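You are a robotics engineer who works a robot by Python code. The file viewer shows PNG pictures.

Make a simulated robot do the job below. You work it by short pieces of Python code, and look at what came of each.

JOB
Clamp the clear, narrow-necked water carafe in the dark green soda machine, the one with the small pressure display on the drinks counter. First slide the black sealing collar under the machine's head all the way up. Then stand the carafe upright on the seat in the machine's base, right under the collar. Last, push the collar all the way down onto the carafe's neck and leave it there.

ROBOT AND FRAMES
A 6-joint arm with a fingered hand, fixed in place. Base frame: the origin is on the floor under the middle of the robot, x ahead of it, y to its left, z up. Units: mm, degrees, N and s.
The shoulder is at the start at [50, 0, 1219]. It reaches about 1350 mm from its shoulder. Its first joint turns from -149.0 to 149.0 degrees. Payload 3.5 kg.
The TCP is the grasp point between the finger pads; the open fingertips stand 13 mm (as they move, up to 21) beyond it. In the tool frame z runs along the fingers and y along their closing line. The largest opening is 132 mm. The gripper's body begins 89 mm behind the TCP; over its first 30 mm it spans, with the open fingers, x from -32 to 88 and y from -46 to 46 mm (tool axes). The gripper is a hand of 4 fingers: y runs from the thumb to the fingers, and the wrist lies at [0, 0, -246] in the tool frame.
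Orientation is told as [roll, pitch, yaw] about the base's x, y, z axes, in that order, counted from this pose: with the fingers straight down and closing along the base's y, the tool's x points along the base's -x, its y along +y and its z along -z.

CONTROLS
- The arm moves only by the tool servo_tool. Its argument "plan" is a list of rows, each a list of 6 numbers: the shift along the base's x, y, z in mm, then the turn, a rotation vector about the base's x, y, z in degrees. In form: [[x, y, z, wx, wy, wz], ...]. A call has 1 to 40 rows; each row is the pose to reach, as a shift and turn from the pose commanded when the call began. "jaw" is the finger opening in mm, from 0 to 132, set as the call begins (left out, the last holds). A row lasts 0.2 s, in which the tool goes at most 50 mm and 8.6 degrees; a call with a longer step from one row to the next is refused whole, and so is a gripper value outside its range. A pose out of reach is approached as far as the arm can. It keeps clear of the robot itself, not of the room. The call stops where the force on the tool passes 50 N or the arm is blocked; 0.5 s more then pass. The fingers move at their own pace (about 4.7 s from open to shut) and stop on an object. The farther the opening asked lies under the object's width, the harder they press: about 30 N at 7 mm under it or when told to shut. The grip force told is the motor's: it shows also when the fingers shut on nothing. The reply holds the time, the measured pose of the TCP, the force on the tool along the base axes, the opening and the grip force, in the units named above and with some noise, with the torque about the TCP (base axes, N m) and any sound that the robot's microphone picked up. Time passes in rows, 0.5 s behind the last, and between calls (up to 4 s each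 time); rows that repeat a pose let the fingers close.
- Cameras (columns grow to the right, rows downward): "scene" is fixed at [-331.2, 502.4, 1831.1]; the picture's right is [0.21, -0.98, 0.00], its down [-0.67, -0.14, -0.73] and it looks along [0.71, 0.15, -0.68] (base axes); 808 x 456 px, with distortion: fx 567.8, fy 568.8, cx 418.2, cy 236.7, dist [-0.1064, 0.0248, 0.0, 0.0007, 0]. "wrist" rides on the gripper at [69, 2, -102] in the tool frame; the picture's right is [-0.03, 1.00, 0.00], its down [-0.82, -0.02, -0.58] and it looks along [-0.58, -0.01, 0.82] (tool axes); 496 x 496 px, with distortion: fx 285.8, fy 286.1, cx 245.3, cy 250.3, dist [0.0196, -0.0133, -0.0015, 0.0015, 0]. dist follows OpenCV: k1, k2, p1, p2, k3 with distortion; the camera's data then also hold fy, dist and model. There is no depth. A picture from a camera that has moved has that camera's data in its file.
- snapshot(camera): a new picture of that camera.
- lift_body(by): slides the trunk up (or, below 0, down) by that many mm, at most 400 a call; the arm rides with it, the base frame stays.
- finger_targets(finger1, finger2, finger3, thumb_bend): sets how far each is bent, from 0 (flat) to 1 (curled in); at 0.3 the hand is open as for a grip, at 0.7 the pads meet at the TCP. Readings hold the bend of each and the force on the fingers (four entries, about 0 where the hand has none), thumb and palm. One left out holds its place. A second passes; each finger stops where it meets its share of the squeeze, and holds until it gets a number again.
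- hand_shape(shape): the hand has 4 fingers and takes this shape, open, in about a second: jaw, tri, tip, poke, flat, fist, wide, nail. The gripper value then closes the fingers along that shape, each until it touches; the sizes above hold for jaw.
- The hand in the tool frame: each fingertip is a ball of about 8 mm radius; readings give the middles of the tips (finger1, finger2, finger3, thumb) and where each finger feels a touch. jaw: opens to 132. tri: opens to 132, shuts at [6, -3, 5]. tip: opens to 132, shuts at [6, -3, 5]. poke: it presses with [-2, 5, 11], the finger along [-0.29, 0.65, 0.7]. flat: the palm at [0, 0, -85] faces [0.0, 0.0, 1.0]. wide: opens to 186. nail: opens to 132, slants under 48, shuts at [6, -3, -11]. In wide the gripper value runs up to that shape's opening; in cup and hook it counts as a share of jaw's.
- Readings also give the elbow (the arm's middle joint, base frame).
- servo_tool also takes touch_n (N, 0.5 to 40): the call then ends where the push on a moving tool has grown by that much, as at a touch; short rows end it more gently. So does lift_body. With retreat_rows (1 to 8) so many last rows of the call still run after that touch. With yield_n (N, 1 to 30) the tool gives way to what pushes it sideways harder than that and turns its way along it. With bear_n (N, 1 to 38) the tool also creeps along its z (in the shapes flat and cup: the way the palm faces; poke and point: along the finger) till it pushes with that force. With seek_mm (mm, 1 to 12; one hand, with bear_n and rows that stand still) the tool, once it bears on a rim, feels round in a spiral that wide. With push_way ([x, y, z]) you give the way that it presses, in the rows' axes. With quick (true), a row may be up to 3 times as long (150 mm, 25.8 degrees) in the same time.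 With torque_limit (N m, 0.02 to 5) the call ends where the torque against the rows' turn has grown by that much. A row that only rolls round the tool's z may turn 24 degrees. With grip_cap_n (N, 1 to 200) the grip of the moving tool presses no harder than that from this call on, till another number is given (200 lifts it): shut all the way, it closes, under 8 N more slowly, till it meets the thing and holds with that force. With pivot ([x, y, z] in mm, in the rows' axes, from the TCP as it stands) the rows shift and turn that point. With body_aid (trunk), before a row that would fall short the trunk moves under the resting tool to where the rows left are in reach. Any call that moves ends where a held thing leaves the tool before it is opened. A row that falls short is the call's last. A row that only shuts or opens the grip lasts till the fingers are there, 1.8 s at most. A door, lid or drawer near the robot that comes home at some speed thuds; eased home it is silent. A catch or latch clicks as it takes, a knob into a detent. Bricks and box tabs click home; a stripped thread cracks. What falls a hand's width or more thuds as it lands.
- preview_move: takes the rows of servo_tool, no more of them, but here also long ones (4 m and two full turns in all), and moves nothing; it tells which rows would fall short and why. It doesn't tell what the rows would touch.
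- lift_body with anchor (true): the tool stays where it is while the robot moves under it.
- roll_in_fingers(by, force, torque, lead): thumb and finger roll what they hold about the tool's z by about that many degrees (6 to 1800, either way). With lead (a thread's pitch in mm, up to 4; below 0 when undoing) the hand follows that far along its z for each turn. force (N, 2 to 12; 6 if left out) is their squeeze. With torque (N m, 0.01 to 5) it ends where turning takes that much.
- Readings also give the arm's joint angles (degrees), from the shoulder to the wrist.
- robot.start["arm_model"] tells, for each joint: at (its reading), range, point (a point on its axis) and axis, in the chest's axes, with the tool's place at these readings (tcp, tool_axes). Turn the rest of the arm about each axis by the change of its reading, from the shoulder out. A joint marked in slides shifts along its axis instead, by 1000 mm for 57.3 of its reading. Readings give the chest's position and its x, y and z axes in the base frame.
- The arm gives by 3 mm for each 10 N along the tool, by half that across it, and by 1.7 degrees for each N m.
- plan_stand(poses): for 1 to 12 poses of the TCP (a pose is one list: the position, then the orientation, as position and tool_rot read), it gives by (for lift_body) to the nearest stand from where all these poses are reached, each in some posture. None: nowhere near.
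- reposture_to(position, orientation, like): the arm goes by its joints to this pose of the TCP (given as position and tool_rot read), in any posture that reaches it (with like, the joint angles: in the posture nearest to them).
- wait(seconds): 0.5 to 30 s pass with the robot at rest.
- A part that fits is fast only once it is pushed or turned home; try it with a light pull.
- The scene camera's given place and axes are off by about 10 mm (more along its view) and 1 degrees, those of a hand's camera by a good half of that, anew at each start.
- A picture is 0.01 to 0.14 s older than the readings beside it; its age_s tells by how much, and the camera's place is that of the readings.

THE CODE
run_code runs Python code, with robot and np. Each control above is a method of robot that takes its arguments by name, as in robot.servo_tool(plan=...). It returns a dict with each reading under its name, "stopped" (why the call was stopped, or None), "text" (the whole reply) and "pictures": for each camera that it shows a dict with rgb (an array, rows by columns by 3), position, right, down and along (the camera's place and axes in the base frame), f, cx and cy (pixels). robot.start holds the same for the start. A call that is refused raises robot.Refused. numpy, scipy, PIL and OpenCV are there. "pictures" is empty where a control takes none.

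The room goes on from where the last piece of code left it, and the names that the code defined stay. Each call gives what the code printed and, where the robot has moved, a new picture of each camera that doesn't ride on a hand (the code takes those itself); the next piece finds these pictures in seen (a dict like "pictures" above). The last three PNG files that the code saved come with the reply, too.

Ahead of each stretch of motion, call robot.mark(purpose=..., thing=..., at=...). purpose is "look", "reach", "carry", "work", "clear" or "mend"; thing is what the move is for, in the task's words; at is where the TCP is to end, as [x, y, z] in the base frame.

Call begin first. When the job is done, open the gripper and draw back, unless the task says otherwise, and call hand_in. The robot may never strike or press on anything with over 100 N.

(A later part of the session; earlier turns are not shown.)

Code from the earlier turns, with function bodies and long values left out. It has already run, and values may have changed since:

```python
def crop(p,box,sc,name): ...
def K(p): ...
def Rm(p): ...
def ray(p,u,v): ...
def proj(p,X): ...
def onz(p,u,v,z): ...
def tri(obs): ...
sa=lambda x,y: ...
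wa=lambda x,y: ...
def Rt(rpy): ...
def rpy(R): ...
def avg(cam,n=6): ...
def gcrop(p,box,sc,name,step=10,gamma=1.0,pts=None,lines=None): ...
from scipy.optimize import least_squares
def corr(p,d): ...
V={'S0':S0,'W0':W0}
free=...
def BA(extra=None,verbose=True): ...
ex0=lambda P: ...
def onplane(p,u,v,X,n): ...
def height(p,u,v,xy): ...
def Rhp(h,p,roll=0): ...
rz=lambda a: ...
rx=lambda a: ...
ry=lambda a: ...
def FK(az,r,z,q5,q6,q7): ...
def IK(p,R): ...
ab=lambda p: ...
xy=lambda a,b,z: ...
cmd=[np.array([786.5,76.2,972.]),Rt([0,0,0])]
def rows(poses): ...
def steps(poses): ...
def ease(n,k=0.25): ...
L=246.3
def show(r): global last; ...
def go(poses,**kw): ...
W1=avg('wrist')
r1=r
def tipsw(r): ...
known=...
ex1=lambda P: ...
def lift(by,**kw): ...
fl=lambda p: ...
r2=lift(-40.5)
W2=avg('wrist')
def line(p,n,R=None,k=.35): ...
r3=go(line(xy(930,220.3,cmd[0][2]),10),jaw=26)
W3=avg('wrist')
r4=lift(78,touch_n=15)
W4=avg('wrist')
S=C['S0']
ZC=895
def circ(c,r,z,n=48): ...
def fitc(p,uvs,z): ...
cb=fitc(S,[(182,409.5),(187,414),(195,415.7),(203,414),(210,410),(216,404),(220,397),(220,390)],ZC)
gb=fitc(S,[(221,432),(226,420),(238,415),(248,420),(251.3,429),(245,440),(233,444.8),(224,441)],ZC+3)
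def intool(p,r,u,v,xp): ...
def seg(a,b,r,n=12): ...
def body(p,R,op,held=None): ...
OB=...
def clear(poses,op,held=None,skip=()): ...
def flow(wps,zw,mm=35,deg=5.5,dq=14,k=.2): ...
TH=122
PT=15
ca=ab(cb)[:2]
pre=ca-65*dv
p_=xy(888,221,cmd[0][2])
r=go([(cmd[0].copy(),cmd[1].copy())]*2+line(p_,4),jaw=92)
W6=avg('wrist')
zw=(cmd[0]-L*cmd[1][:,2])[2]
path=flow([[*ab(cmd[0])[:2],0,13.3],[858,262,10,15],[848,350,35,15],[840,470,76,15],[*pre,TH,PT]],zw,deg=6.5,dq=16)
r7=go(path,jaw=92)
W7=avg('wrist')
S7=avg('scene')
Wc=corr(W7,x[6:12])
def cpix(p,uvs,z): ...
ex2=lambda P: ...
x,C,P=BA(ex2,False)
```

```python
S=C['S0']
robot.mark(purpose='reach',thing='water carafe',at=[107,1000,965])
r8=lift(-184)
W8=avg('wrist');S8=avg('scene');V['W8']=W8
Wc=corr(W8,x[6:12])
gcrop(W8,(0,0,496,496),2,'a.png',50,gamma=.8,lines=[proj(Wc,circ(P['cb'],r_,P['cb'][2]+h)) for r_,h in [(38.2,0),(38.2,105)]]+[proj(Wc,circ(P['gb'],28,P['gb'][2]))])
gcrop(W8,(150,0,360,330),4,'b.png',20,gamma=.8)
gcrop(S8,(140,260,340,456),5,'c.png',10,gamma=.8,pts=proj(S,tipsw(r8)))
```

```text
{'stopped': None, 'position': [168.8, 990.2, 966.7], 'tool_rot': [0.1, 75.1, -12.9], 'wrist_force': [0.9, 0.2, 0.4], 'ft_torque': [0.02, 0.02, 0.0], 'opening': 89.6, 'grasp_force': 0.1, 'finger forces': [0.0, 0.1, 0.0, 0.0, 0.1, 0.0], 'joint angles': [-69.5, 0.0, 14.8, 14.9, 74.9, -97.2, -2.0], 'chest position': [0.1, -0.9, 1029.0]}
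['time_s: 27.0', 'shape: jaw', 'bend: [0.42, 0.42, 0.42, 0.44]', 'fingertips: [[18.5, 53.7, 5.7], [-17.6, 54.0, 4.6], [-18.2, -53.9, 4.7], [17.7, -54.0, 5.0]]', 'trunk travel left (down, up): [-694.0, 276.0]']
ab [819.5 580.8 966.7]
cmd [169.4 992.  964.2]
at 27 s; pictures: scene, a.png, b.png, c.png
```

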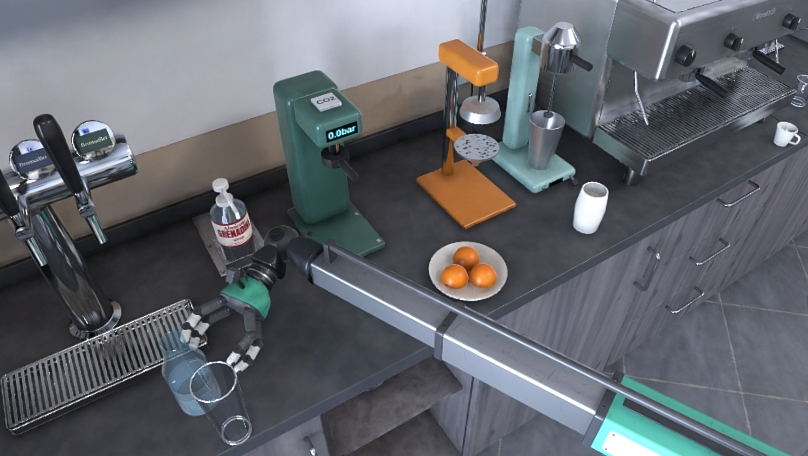

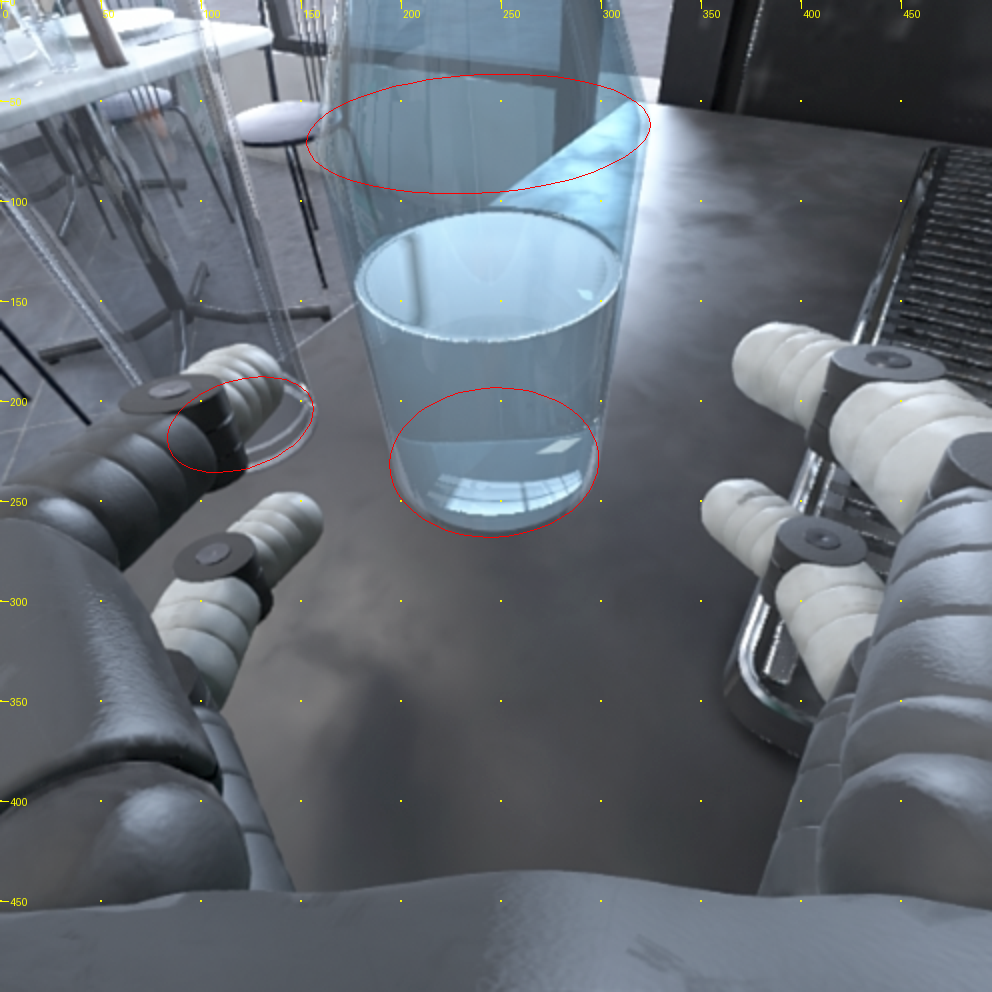

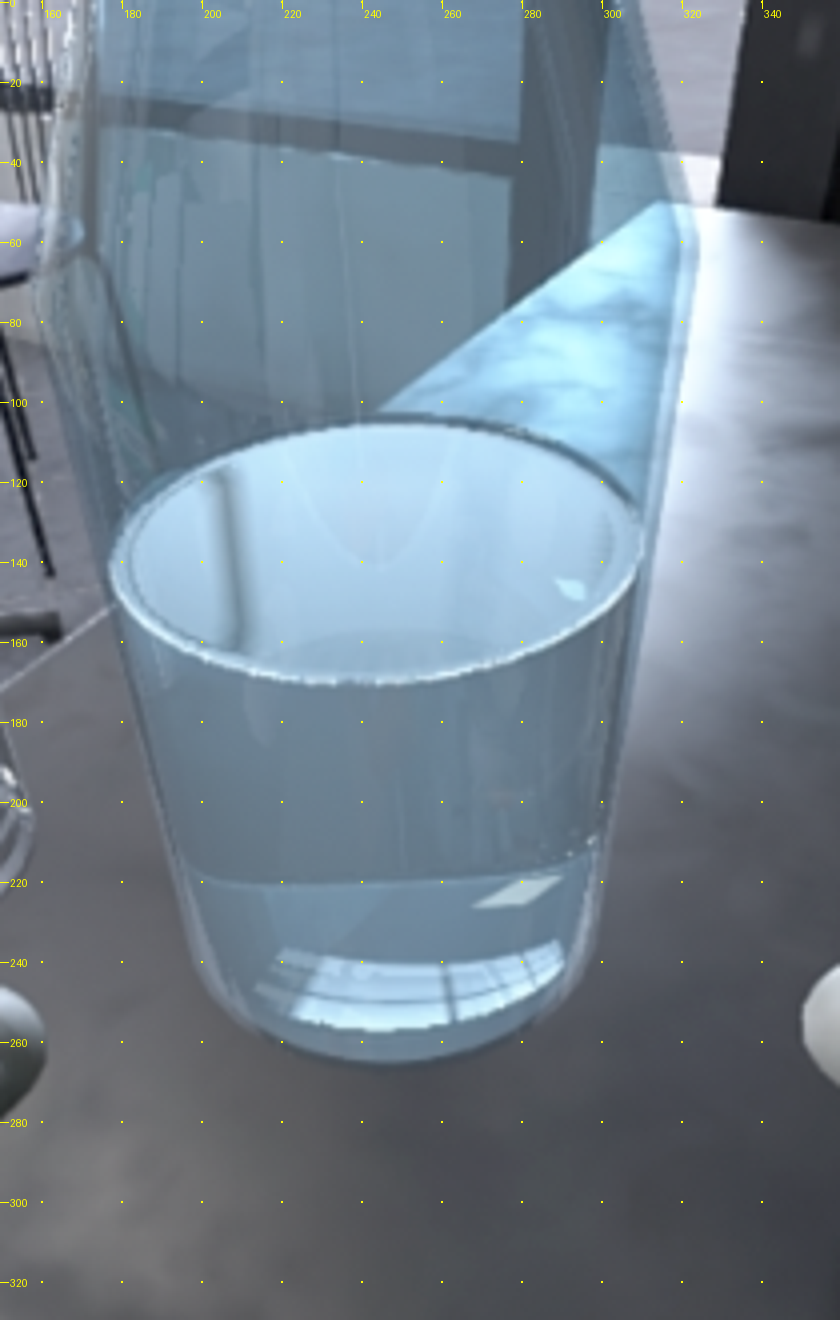

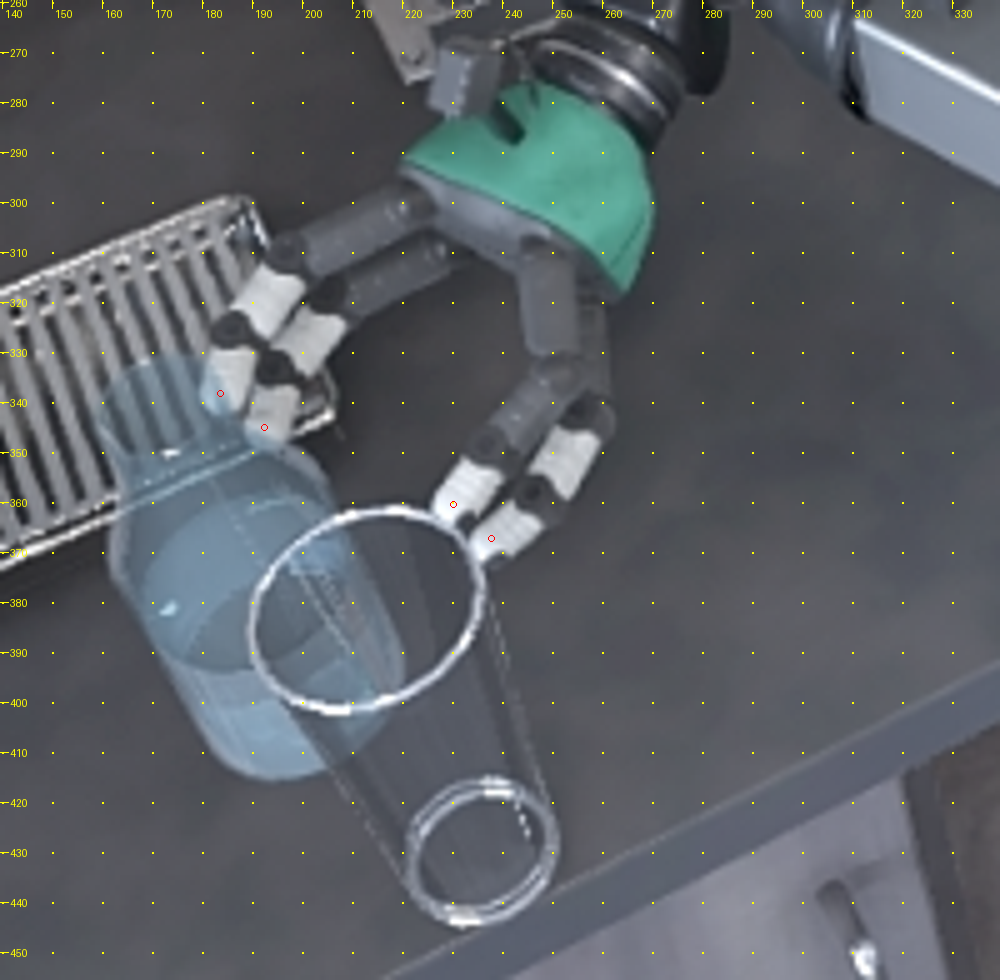

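```python
def sild(p,uv,c):
    d=ray(p,*uv)[:2]; d/=np.linalg.norm(d); v=c[:2]-p['position'][:2]; return abs(d[0]*v[1]-d[1]*v[0])
W7c,W8c=corr(W7,x[6:12]),corr(W8,x[6:12])
sil=[(W8c,q) for q in [(165.5,100),(180,160),(189,200),(193.5,220),(318.5,100),(310.3,160),(304.5,200),(301.5,220)]]+[(W7c,q) for q in[(212,300),(218,320),(289.5,297),(286,320)]]
bot=[(W8c,q) for q in [(203,248),(215,259),(230,264.5),(247,266.3),(265,264),(281,257.5),(293,246)]]+[(W7c,q) for q in[(226,347),(234,357),(244,362),(254,363),(266,360),(276,352)]]
wat=[(W8c,q) for q in [(177.5,141),(200,163.5),(240,170.2),(280,163.5),(309.5,135),(280,107),(245,102.7),(205,112)]]+[(W7c,q) for q in[(252,334.7),(234,330.5),(274,327),(251,273.5),(217,305),(286.5,303)]]
def res(v):
    c=v[:2]; return [sild(p,q,c)-v[2] for p,q in sil]+[np.linalg.norm(onz(p,*q,v[3])[:2]-c)-v[2] for p,q in bot]+[np.linalg.norm(onz(p,*q,v[4])[:2]-c)-v[5] for p,q in wat]
o=least_squares(res,[105,1001,38,900,965,35]);print(o.x,o.fun)
cc=o.x[:2]; dvec=np.array([np.cos(np.radians(167)),np.sin(np.radians(167))]); lv=np.array([-dvec[1],dvec[0]])
rel=cc-np.array(r8['position'])[:2];print('fwd,left',rel@dvec,rel@lv)
Rw=Rt(r8['tool_rot']); print('cam in tool',Rw.T@(W8['position']-r8['position']),Rt(r7['tool_rot']).T@(W7['position']-r7['position']),Rt(r3['tool_rot']).T@(W3['position']-r3['position']),Rt(r1['tool_rot']).T@(W1['position']-r1['position']),Rt(r2['tool_rot']).T@(W2['position']-r2['position']),Rt(r4['tool_rot']).T@(W4['position']-r4['position']))
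```

```text
[ 105.4 1001.4   37.5  904.7  975.8   35.6] [-1.1 -1.2 -0.8 -0.6 -0.1  0.3  0.6  0.6  2.   0.9 -0.5 -0.5 -0.6 -0.1
 -0.3 -0.3  0.   0.3  0.   0.3  0.9  0.9  0.4 -0.1 -1.  -0.3 -0.2 -0.1
  0.3 -0.1  0.2  0.6 -1.2  0.   0.3 -0.6  0.4  0.8 -0.2]
fwd,left 64.32909100213728 3.3196574105575163
cam in tool [ 66.8   3.4 -99.8] [  67.6    3.4 -100.8] [  69.1    3.2 -101.2] [  69.9    0.7 -100.7] [  68.3    1.3 -100. ] [  69.3    1.4 -102.1]
at 27 s; pictures: none, as the robot has not moved
```

```python
def tcp(Wp,r): return Wp['position']-Rt(r['tool_rot'])@[69,2,-102]
print(tcp(W8,r8),tcp(W7,r7),cmd[0])
p0=cmd[0].copy(); path=[(p0+np.r_[60*s*dvec+4.7*min(1,s*1.8)*lv,0],cmd[1].copy()) for s in ease(7,.35)]
robot.mark(purpose='reach',thing='water carafe',at=fl(path[-1][0]))
r9=go(path)
W9=avg('wrist');S9=avg('scene');print(tcp(W9,r9))
Wc=corr(W9,x[6:12])
gcrop(W9,(0,0,496,496),2,'a.png',50,gamma=.8,lines=[proj(Wc,circ(cc,r_,h)) for r_,h in [(37.5,904.7),(35.6,975.8)]])
gcrop(S9,(140,280,320,456),5,'c.png',10,gamma=.8)
```

```text
[167.6 991.9 964. ] [ 169.   990.3 1147.7] [169.4 992.  964.2]
{'stopped': None, 'position': [110.5, 999.4, 965.1], 'tool_rot': [0.1, 75.1, -12.9], 'wrist_force': [0.6, 0.4, 0.0], 'ft_torque': [0.0, 0.01, -0.04], 'opening': 89.6, 'grasp_force': 0.0, 'finger forces': [0.1, 0.0, 0.0, 0.0, 0.1, 0.1], 'joint angles': [-72.9, 0.0, 14.5, 14.6, 75.0, -93.9, -1.1], 'chest position': [0.1, -0.9, 1029.0]}
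['time_s: 28.8', 'shape: jaw', 'bend: [0.42, 0.42, 0.42, 0.44]', 'fingertips: [[18.5, 53.7, 5.7], [-17.6, 54.0, 4.6], [-18.2, -53.9, 4.7], [17.7, -54.0, 5.0]]', "joints allow a turn about the tool's z of: [170.0, -170.0]", 'trunk travel left (down, up): [-694.0, 276.0]']
ab [784.8 628.5 965.1]
cmd [ 109.9 1001.   964.2] [  0.  75. -13.]
[108.  999.1 964.6]
at 29 s; pictures: scene, a.png, c.png
```

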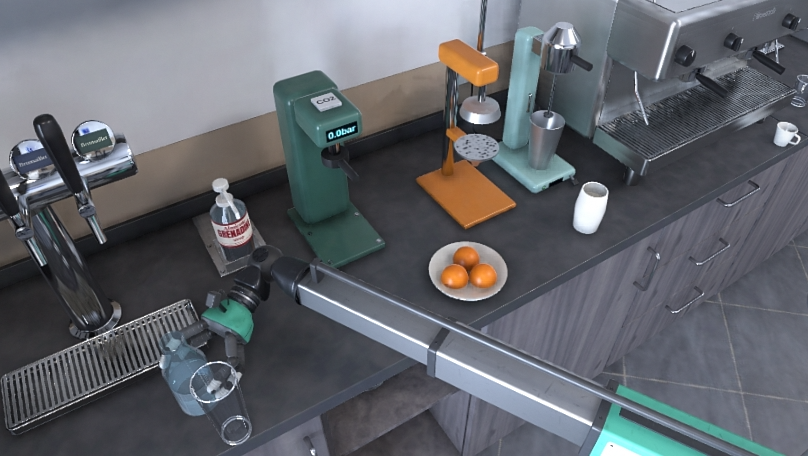

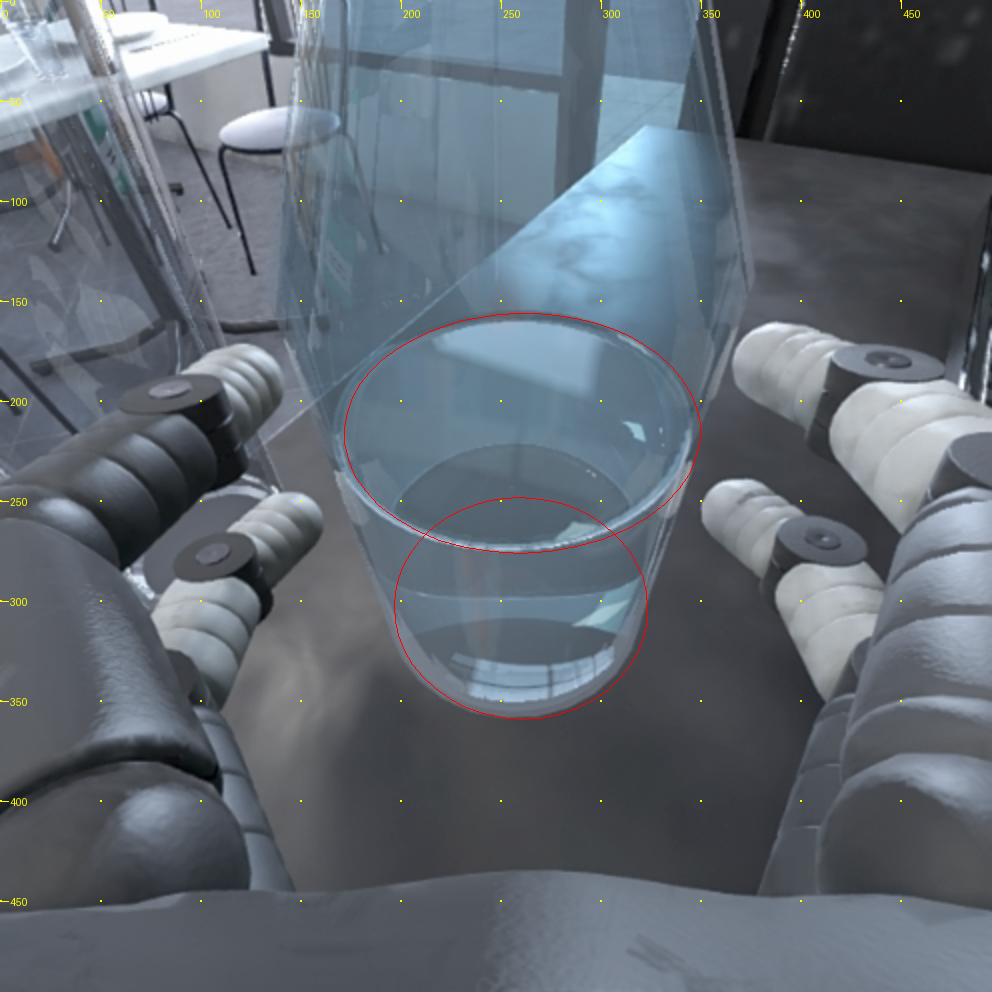

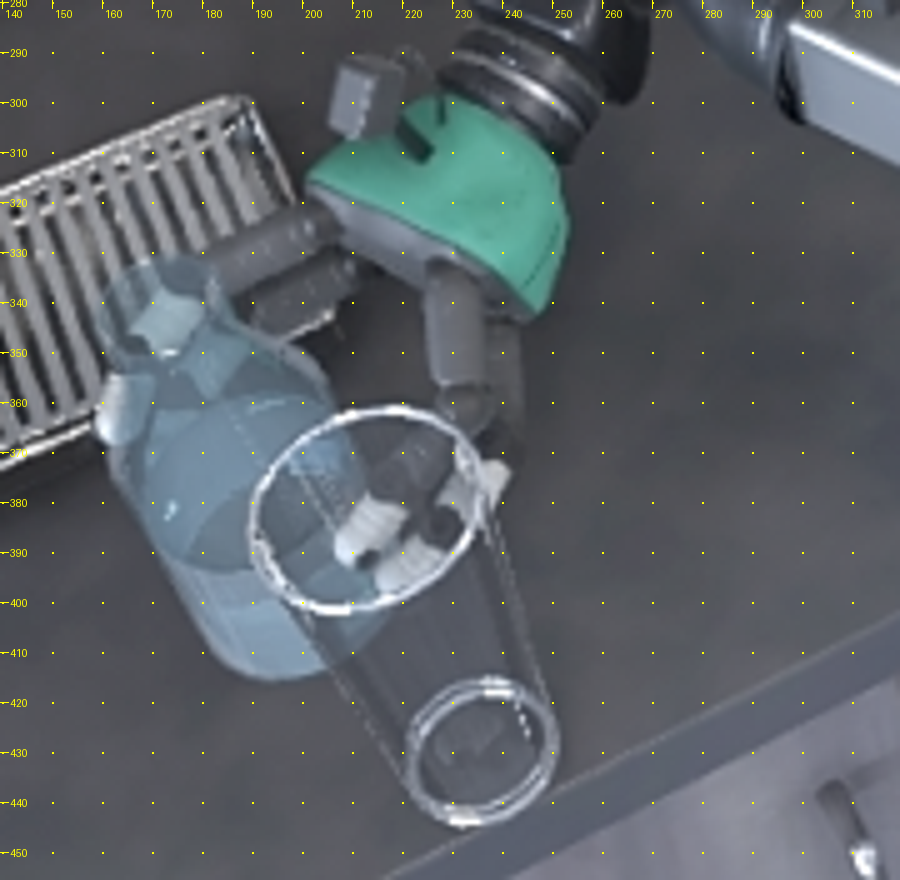

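```python
hold=lambda n:[(cmd[0].copy(),cmd[1].copy())]*n
r10=go(hold(3),jaw=62)
W10=avg('wrist')
Wc=corr(W10,x[6:12])
gcrop(W10,(0,0,496,496),2,'a.png',50,gamma=.8,lines=[proj(Wc,circ(cc,r_,h)) for r_,h in [(37.5,904.7),(35.6,975.8)]])
```

```text
{'stopped': None, 'position': [110.3, 999.5, 964.6], 'tool_rot': [0.1, 74.9, -13.1], 'wrist_force': [0.5, 2.2, 4.6], 'ft_torque': [-0.05, -0.18, 0.03], 'opening': 67.1, 'grasp_force': 22.0, 'finger forces': [20.2, 19.9, 20.9, 0.0, 17.1, 0.0], 'joint angles': [-72.9, 0.0, 14.5, 14.6, 74.8, -93.9, -1.0], 'chest position': [0.0, -1.2, 1029.0]}
['time_s: 30.5', 'mean force: [0.2, 0.89, 1.88]', 'shape: jaw', 'bend: [0.5, 0.5, 0.5, 0.49]', 'fingertips: [[17.9, 41.1, 5.2], [-18.6, 40.0, 5.9], [-18.1, -41.3, 5.2], [18.3, -43.4, 5.2]]', 'touch: [[17.6, 36.0, 4.3], [-18.1, 36.3, 5.7], [-18.2, -38.2, 5.8], [17.3, -38.8, 0.0]]', "joints allow a turn about the tool's z of: [170.0, -170.0]", 'trunk travel left (down, up): [-694.0, 276.0]']
ab [784.7 628.8 964.6]
cmd [ 109.9 1001.   964.2] [  0.  75. -13.]
at 31 s; pictures: scene, a.png
```

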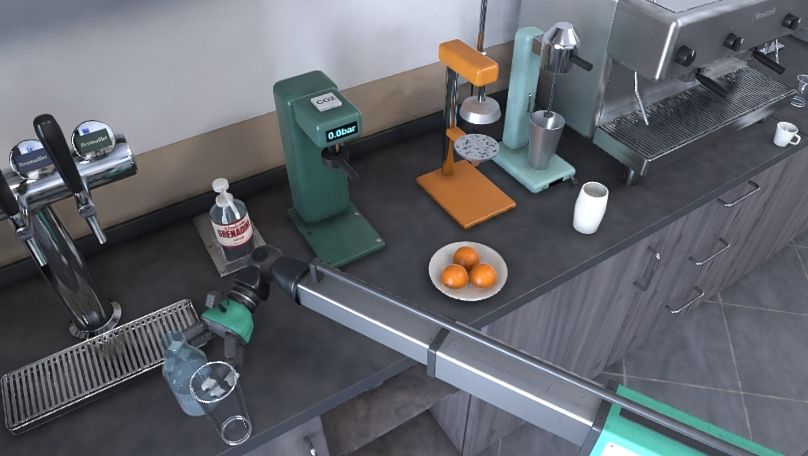

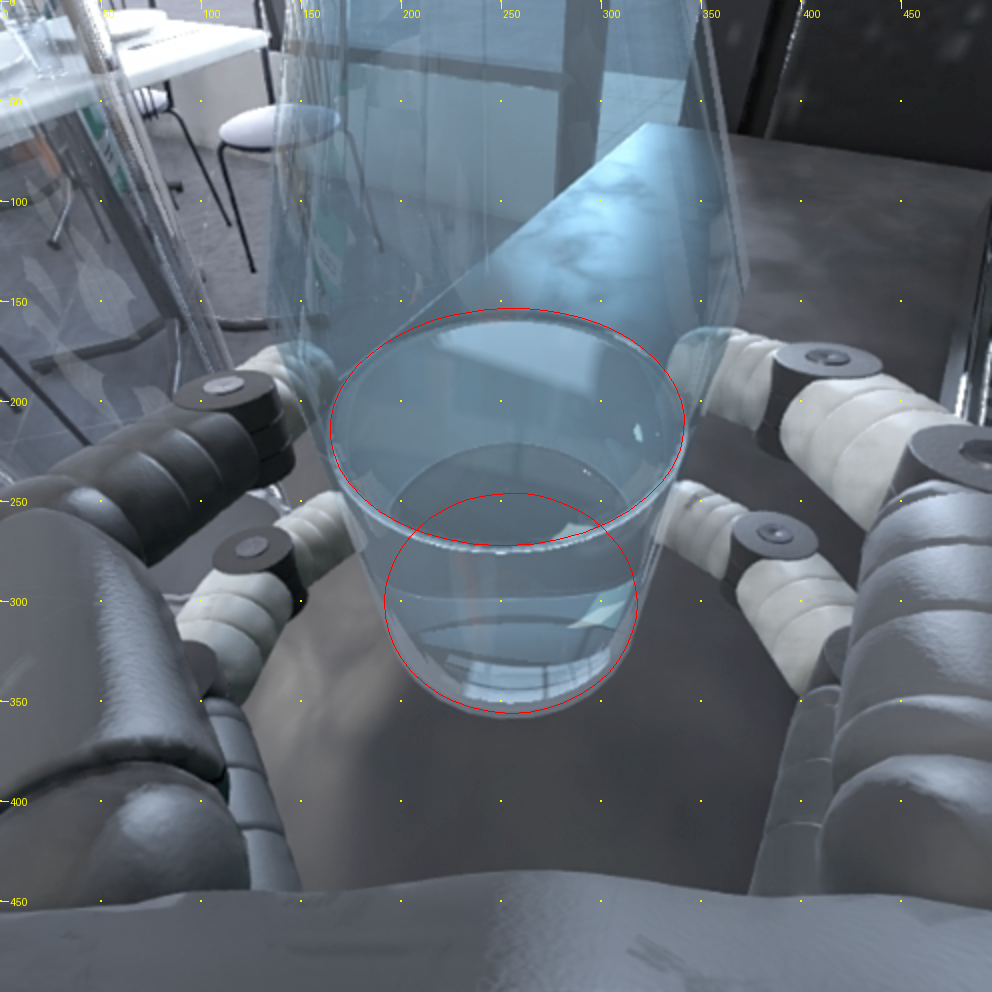

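```python
robot.mark(purpose='carry',thing='water carafe',at=fl(xy(1001,220.5,980)))
r11=lift(30)
W11=avg('wrist');S11=avg('scene')
gcrop(W11,(120,110,390,380),4,'a.png',20,gamma=.8)
gcrop(S11,(140,280,320,456),5,'b.png',10,gamma=.8)
gcrop(S11,(295,125,385,200),10,'c.png',10,gamma=.6)
```

```text
{'stopped': None, 'position': [109.1, 998.3, 995.8], 'tool_rot': [0.3, 75.1, -12.9], 'wrist_force': [0.5, 0.0, -3.9], 'ft_torque': [0.04, -0.05, 0.0], 'opening': 67.1, 'grasp_force': 22.0, 'finger forces': [18.6, 18.9, 20.8, 0.0, 16.5, 0.0], 'joint angles': [-72.9, 0.0, 14.5, 14.6, 75.0, -93.9, -1.1], 'chest position': [0.3, 0.2, 1060.2]}
['time_s: 31.3', 'shape: jaw', 'bend: [0.5, 0.51, 0.5, 0.49]', 'fingertips: [[18.4, 40.1, 5.2], [-18.6, 40.0, 5.9], [-18.1, -41.3, 5.2], [18.3, -43.4, 5.2]]', 'touch: [[17.9, 35.7, 3.8], [-18.3, 36.7, 6.0], [-18.1, -37.0, 5.9], [17.7, -38.8, 0.4]]', 'trunk travel left (down, up): [-724.0, 246.0]']
ab [783.1 628.8 995.8]
cmd [ 109.9 1001.   994.2]
at 31 s; pictures: scene, a.png, b.png, c.png
```

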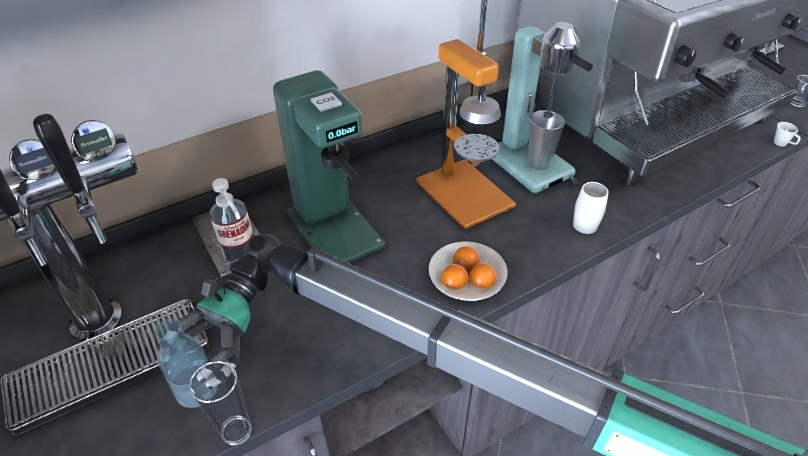

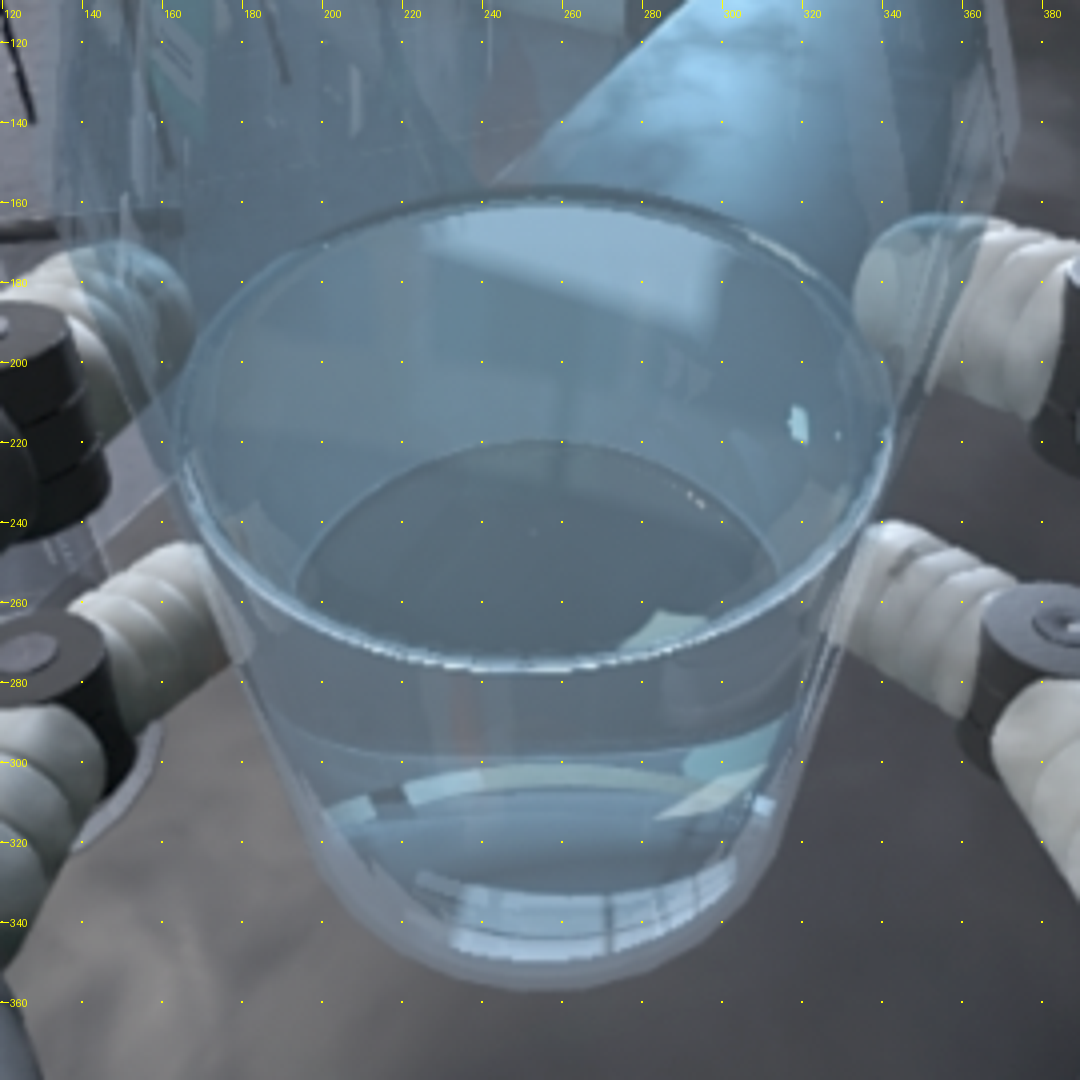

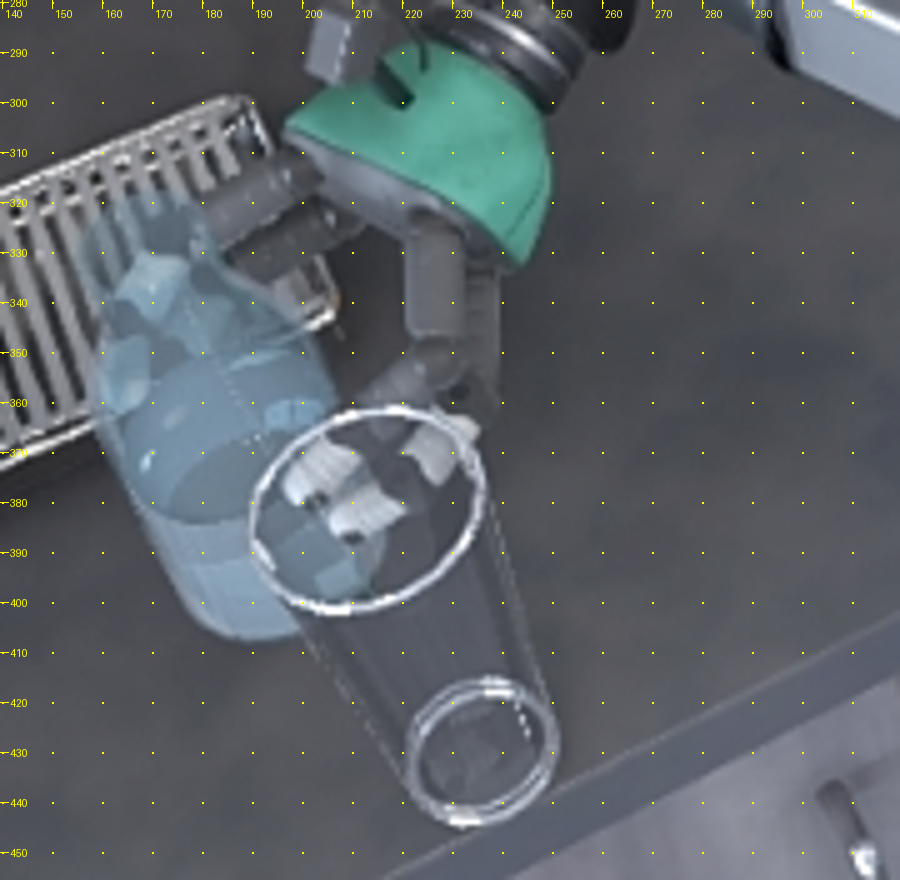

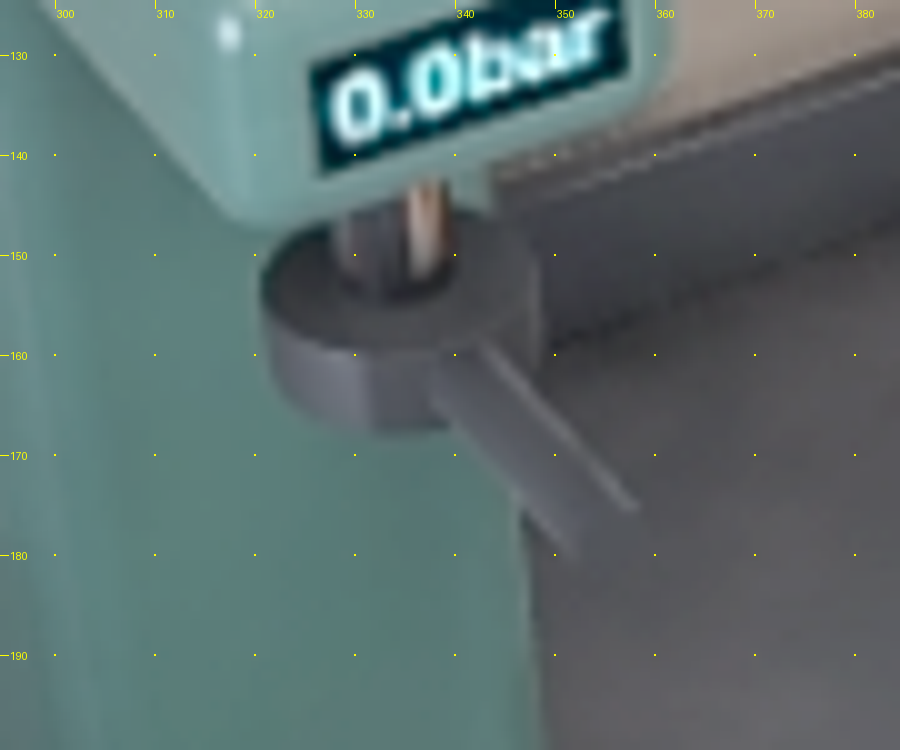

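```python
W11c=corr(W11,x[6:12]); T11=tcp(W11,r11)
sil=[(W11c,q) for q in [(139,177),(160,222),(180.5,280),(194,312),(369,158),(349,211),(324,279),(314.5,315)]]
bot=[(W11c,q) for q in [(203,331),(215,346),(233,354.5),(255,357.7),(275,355),(295,345),(308,332)]]
wat=[(W11c,q) for q in [(164.5,220),(190,260.5),(250,276.7),(315,258),(342.5,216),(315,174),(255,156.5),(200,170)]]
def res(v):
    return [sild(p,q,v[:2])-v[2] for p,q in sil]+[np.linalg.norm(onz(p,*q,v[3])[:2]-v[:2])-v[2] for p,q in bot]+[np.linalg.norm(onz(p,*q,v[4])[:2]-v[:2])-v[5] for p,q in wat]+[10*(v[5]-35.6)]
o=least_squares(res,[105,1001,38,930,1005,35]);print(o.x,o.fun)
rel=o.x[:2]-T11[:2];print(T11,'fwd,left',rel@dvec,rel@lv)
cbs=fitc(S,[(177,402),(182,406),(190,407.7),(198,406.3),(208,401),(213.5,395),(216,388)],934);cts=fitc(S,[(154.5,330),(157,323),(163,318.5),(171,316.5),(178,319.5),(180.5,324)],1109);print(cbs,cts)
zw=(cmd[0]-L*cmd[1][:,2])[2]
OB['glass'][:,:2]=P['gb'][:2];OB['glass'][:,2]+=5
path=flow([[*ab(cmd[0])[:2],122,15],[814,585,116,15],[830,470,76,15],[838,350,35,15],[860,256,8,15],[915,222,0,15],[1000.5,220.3,0,15]],zw,mm=28,deg=6.5,dq=15,k=.17)
print(len(path),steps(path))
for p_,R_ in path[::4]+path[-1:]: print(ab(p_),IK(p_,R_))
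print(clear(path,70,held=[0,0,3],skip=['carafe']))
print(robot.preview_move(plan=rows(path))['text'])
```

```text
[ 104.5 1000.2   36.7  935.5 1006.7   35.6] [ 1.1 -0.1  0.2 -0.6  1.   0.2 -1.1 -0.4 -0.8  0.3  0.  -0.1  0.   0.1
  0.2 -0.1  0.1 -0.1 -0.2  0.4 -0.5  0.4 -0.2 -0. ]
[ 107.8 1000.9  995.8] fwd,left 3.070310216985781 1.4769694658413626
[ 103.6 1000.7   37.9] [ 109.7 1000.    20.3]
33 (np.float64(27.549430708391444), np.float64(6.275120197359027))
[787.  628.1 994.2] [  72.7  991.  1057.9   75.   -93.9   -1.1]
[815.5 578.5 994.2] [  69.3  965.3 1057.9   75.   -90.4   -0.1]
[826.6 507.5 994.2] [  66.   849.9 1057.9   74.   -70.2    5.5]
[832.1 440.5 994.2] [  65.3  745.3 1057.9   69.4  -47.3   14.3]
[836.2 369.6 994.2] [  66.7  669.7 1057.9   51.3  -24.4   36.1]
[843.3 311.8 994.2] [  68.2  641.4 1057.9    1.   -15.    88.9]
[864.9 249.2 994.2] [  68.5  646.9 1057.9  -47.9  -22.7  140.2]
[960.7 220.6 994.2] [  65.4  733.6 1057.9  -52.5  -25.1  145.2]
[1000.5  220.3  994.2] [  64.4  770.9 1057.9  -51.1  -24.3  143.6]
[1000.5  220.3  994.2] [  64.4  770.9 1057.9  -51.1  -24.3  143.6]
{'glass': (18.9, 0), 'syrup': (42.6, 1), 'handle': (6.6, 32), 'head': (85.6, 32), 'column': (32.6, 32), 'tap': (108.0, 3), 'bowl': (85.4, 25)}
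every row is in reach
fingertips at the last pose, as now bent (base frame): [[586.0, 839.0, 1011.0], [580.0, 833.0, 977.0], [522.0, 891.0, 977.0], [528.0, 898.0, 1012.0]]
at 31 s; pictures: scene
```

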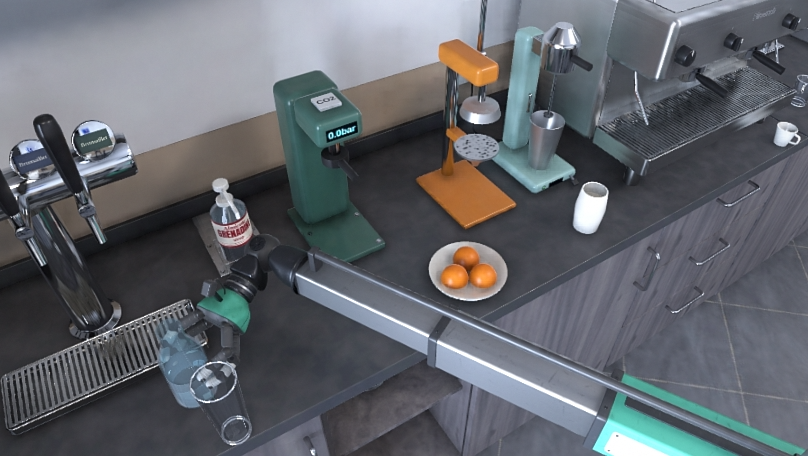

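```python
path=flow([[*ab(cmd[0])[:2],122,15],[814,585,116,15],[830,470,76,15],[838,350,35,15],[860,256,8,15],[910,221,0,15],[940,219,0,15]],zw,mm=28,deg=6.5,dq=14,k=.18)
robot.mark(purpose='carry',thing='water carafe',at=fl(xy(1000.5,219.5,978)))
r12=go(path)
W12=avg('wrist');S12=avg('scene'); print(ab(tcp(W12,r12)))
Wc=corr(W12,x[6:12]);pp=proj(Wc,[P[n] for n in ('b1','b2','b3','b4')]);print(pp)
gcrop(W12,(0,0,496,496),2,'a.png',50,gamma=.7,pts=pp)
gcrop(S12,(290,130,440,290),7,'b.png',10,gamma=.7)
```

```text
{'stopped': None, 'position': [510.0, 816.2, 995.4], 'tool_rot': [-0.8, 75.0, -135.4], 'wrist_force': [0.7, -1.0, -3.5], 'ft_torque': [-0.04, 0.01, -0.01], 'opening': 67.3, 'grasp_force': 21.6, 'finger forces': [18.6, 18.5, 19.9, 0.0, 16.7, 0.1], 'joint angles': [-65.7, 0.0, 6.6, 6.7, -52.3, -25.1, 145.2], 'chest position': [0.6, 0.5, 1060.2]}
['time_s: 38.0', 'shape: jaw', 'bend: [0.51, 0.51, 0.49, 0.49]', 'fingertips: [[18.4, 40.1, 5.2], [-18.6, 40.0, 5.9], [-18.1, -41.3, 5.2], [18.3, -43.4, 5.2]]', 'touch: [[18.2, 35.9, 4.1], [-17.5, 35.2, 6.6], [-17.3, -37.6, 6.6], [18.0, -38.9, -0.3]]', "joints allow a turn about the tool's z of: [20.0, -320.0]", 'trunk travel left (down, up): [-724.0, 246.0]']
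ab [937.8 216.5 995.4]
cmd [509.8 819.5 994.2] [   0.   75. -135.]
[940.6 218.8 993.4]
[[183.2 196.7]
 [321.3 191.3]
 [349.7 295.5]
 [161.1 299.4]]
at 38 s; pictures: scene, a.png, b.png
```

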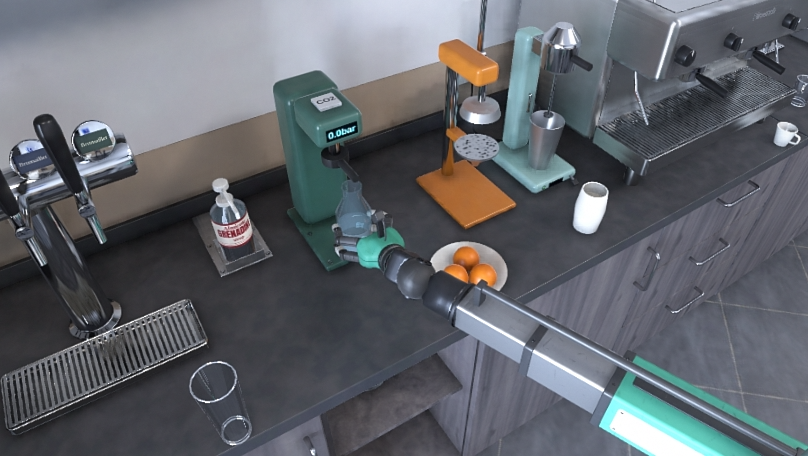

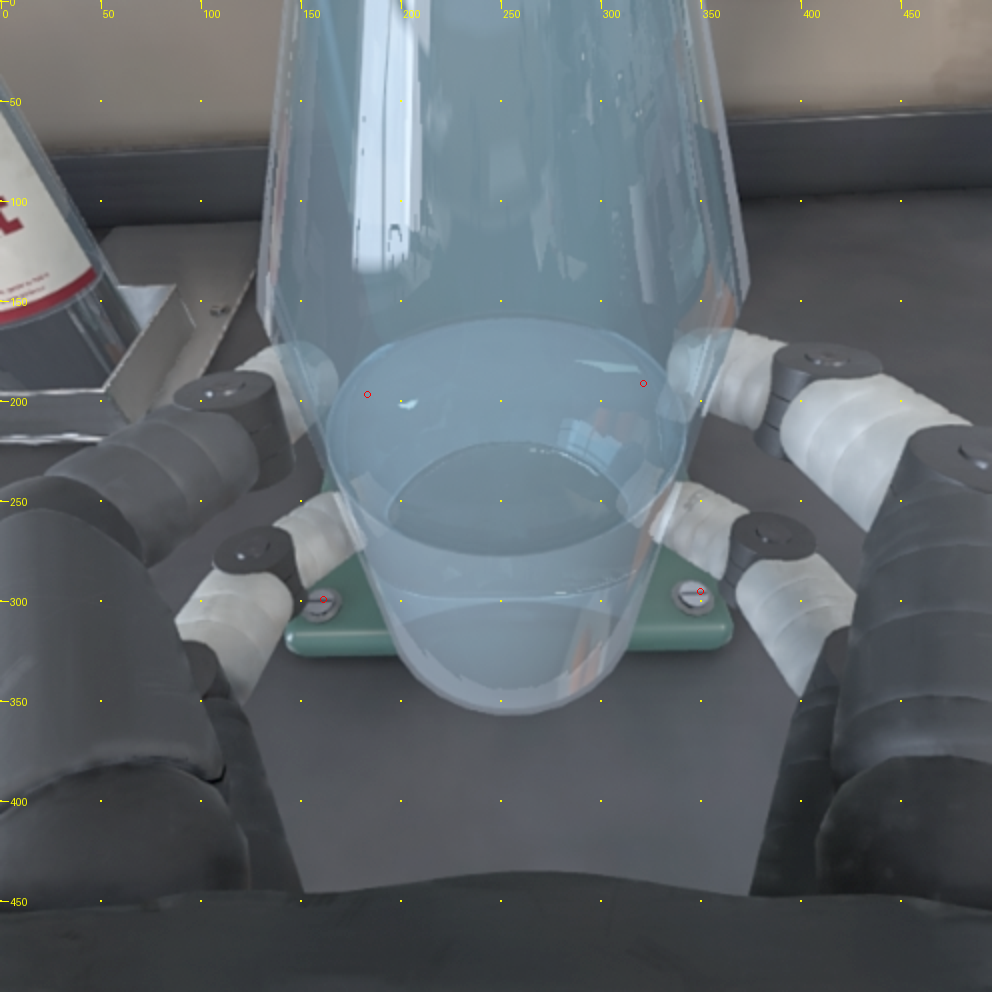

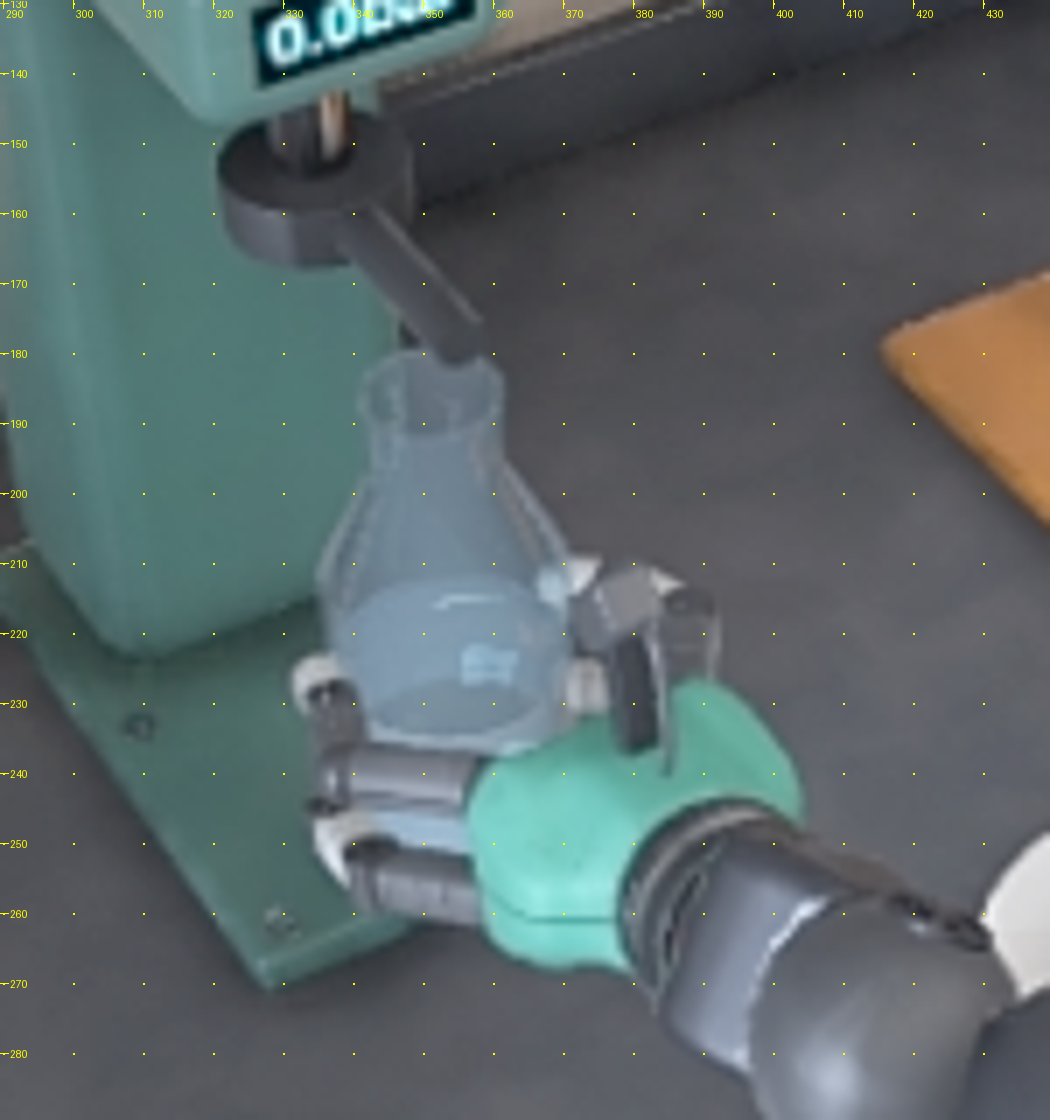

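```python
V['W12']=W12; V['W6']=W6
free['b3'].append(('W12',(346.4,296.4)));free['b4'].append(('W12',(159.4,300.4)))
for n,uv in dict(b1=(211.9,268),b2=(297,265.5),b3=(309,335.7),b4=(205.5,338),d1=(175,23),d2=(326.5,14)).items(): free[n].append(('W6',uv))
x,C,P=BA(ex2,False);S=C['S0']
for n in ('b1','b2','b3','b4','ctop','hend','cb'):print(n,ab(P[n]),[proj(C[v],P[n])[0]-uv for v,uv in free[n]])
Wc=C['W12']
print('bolts seen',ab(onz(Wc,346.4,296.4,P['b3'][2])),ab(onz(Wc,159.4,300.4,P['b3'][2])))
sil=[(Wc,q) for _,q in sil];bot=[(Wc,q) for _,q in bot];wat=[(Wc,q) for _,q in wat]
o=least_squares(res,[510,820,38,930,1005,35]);print(o.x,ab(o.x))
for z in (1100,1105,1110): print(z,ab(fitc(S,[(340.8,186.5),(344,181.5),(351,179.3),(359,181),(361.5,185),(358,190),(350,191.8),(343,190.3)],z)))
gcrop(W12,(130,140,380,370),5,'a.png',10,gamma=.7,lines=[proj(Wc,circ(o.x,o.x[2],o.x[3])),proj(Wc,circ(o.x,o.x[5],o.x[4]))])
```

```text
[ 1.88  3.76  8.35 -0.92  0.1  -0.38 -3.41  7.43 -0.52  0.58 -0.58  0.72] 46.11933352646387
b1 [1058.8  282.9  917.5] [array([-0.7, -0.3]), array([-0.5,  0.3]), array([-0.1, -0.2]), array([0.9, 0.3])]
b2 [1058.8  159.   917.5] [array([-0.5,  0.4]), array([-0.4,  0.1]), array([-0.2, -0.3]), array([0.9, 0.1])]
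b3 [951.3 159.6 917.4] [array([-0.3,  0.5]), array([-0.5,  0.4]), array([-0.4, -0.2]), array([-1.3,  0.3]), array([ 1.2, -0.4]), array([ 0.3, -0.2])]
b4 [951.8 283.3 917.6] [array([-0.4,  0.1]), array([-0.1,  0.7]), array([0. , 0.1]), array([-1.2,  0.3]), array([ 0.4, -0.3]), array([ 0.8, -0.4])]
ctop [1003.3  220.2 1129.3] [array([-0.3,  0.3]), array([-0. ,  0.8]), array([ 0.2, -0.3]), array([-0.1, -0.3])]
hend [ 913.6  220.9 1121.3] [array([-0.2, -0.1]), array([-0. ,  1.1]), array([ 0.2, -0.6]), array([-0.1, -0.2])]
cb [781.8 633.5 903.3] [array([0.7, 0.1]), array([ 0.5, -0.4])]
bolts seen [951.  160.5 917.4] [951.7 283.7 917.4]
[ 511.7  822.9   36.8  932.6 1004.2   35.6] [943.7 220.1  36.8]
1100 [951.8 212.4  20.8]
1105 [946.1 215.   20.6]
1110 [940.3 217.6  20.5]
at 38 s; pictures: a.png
```

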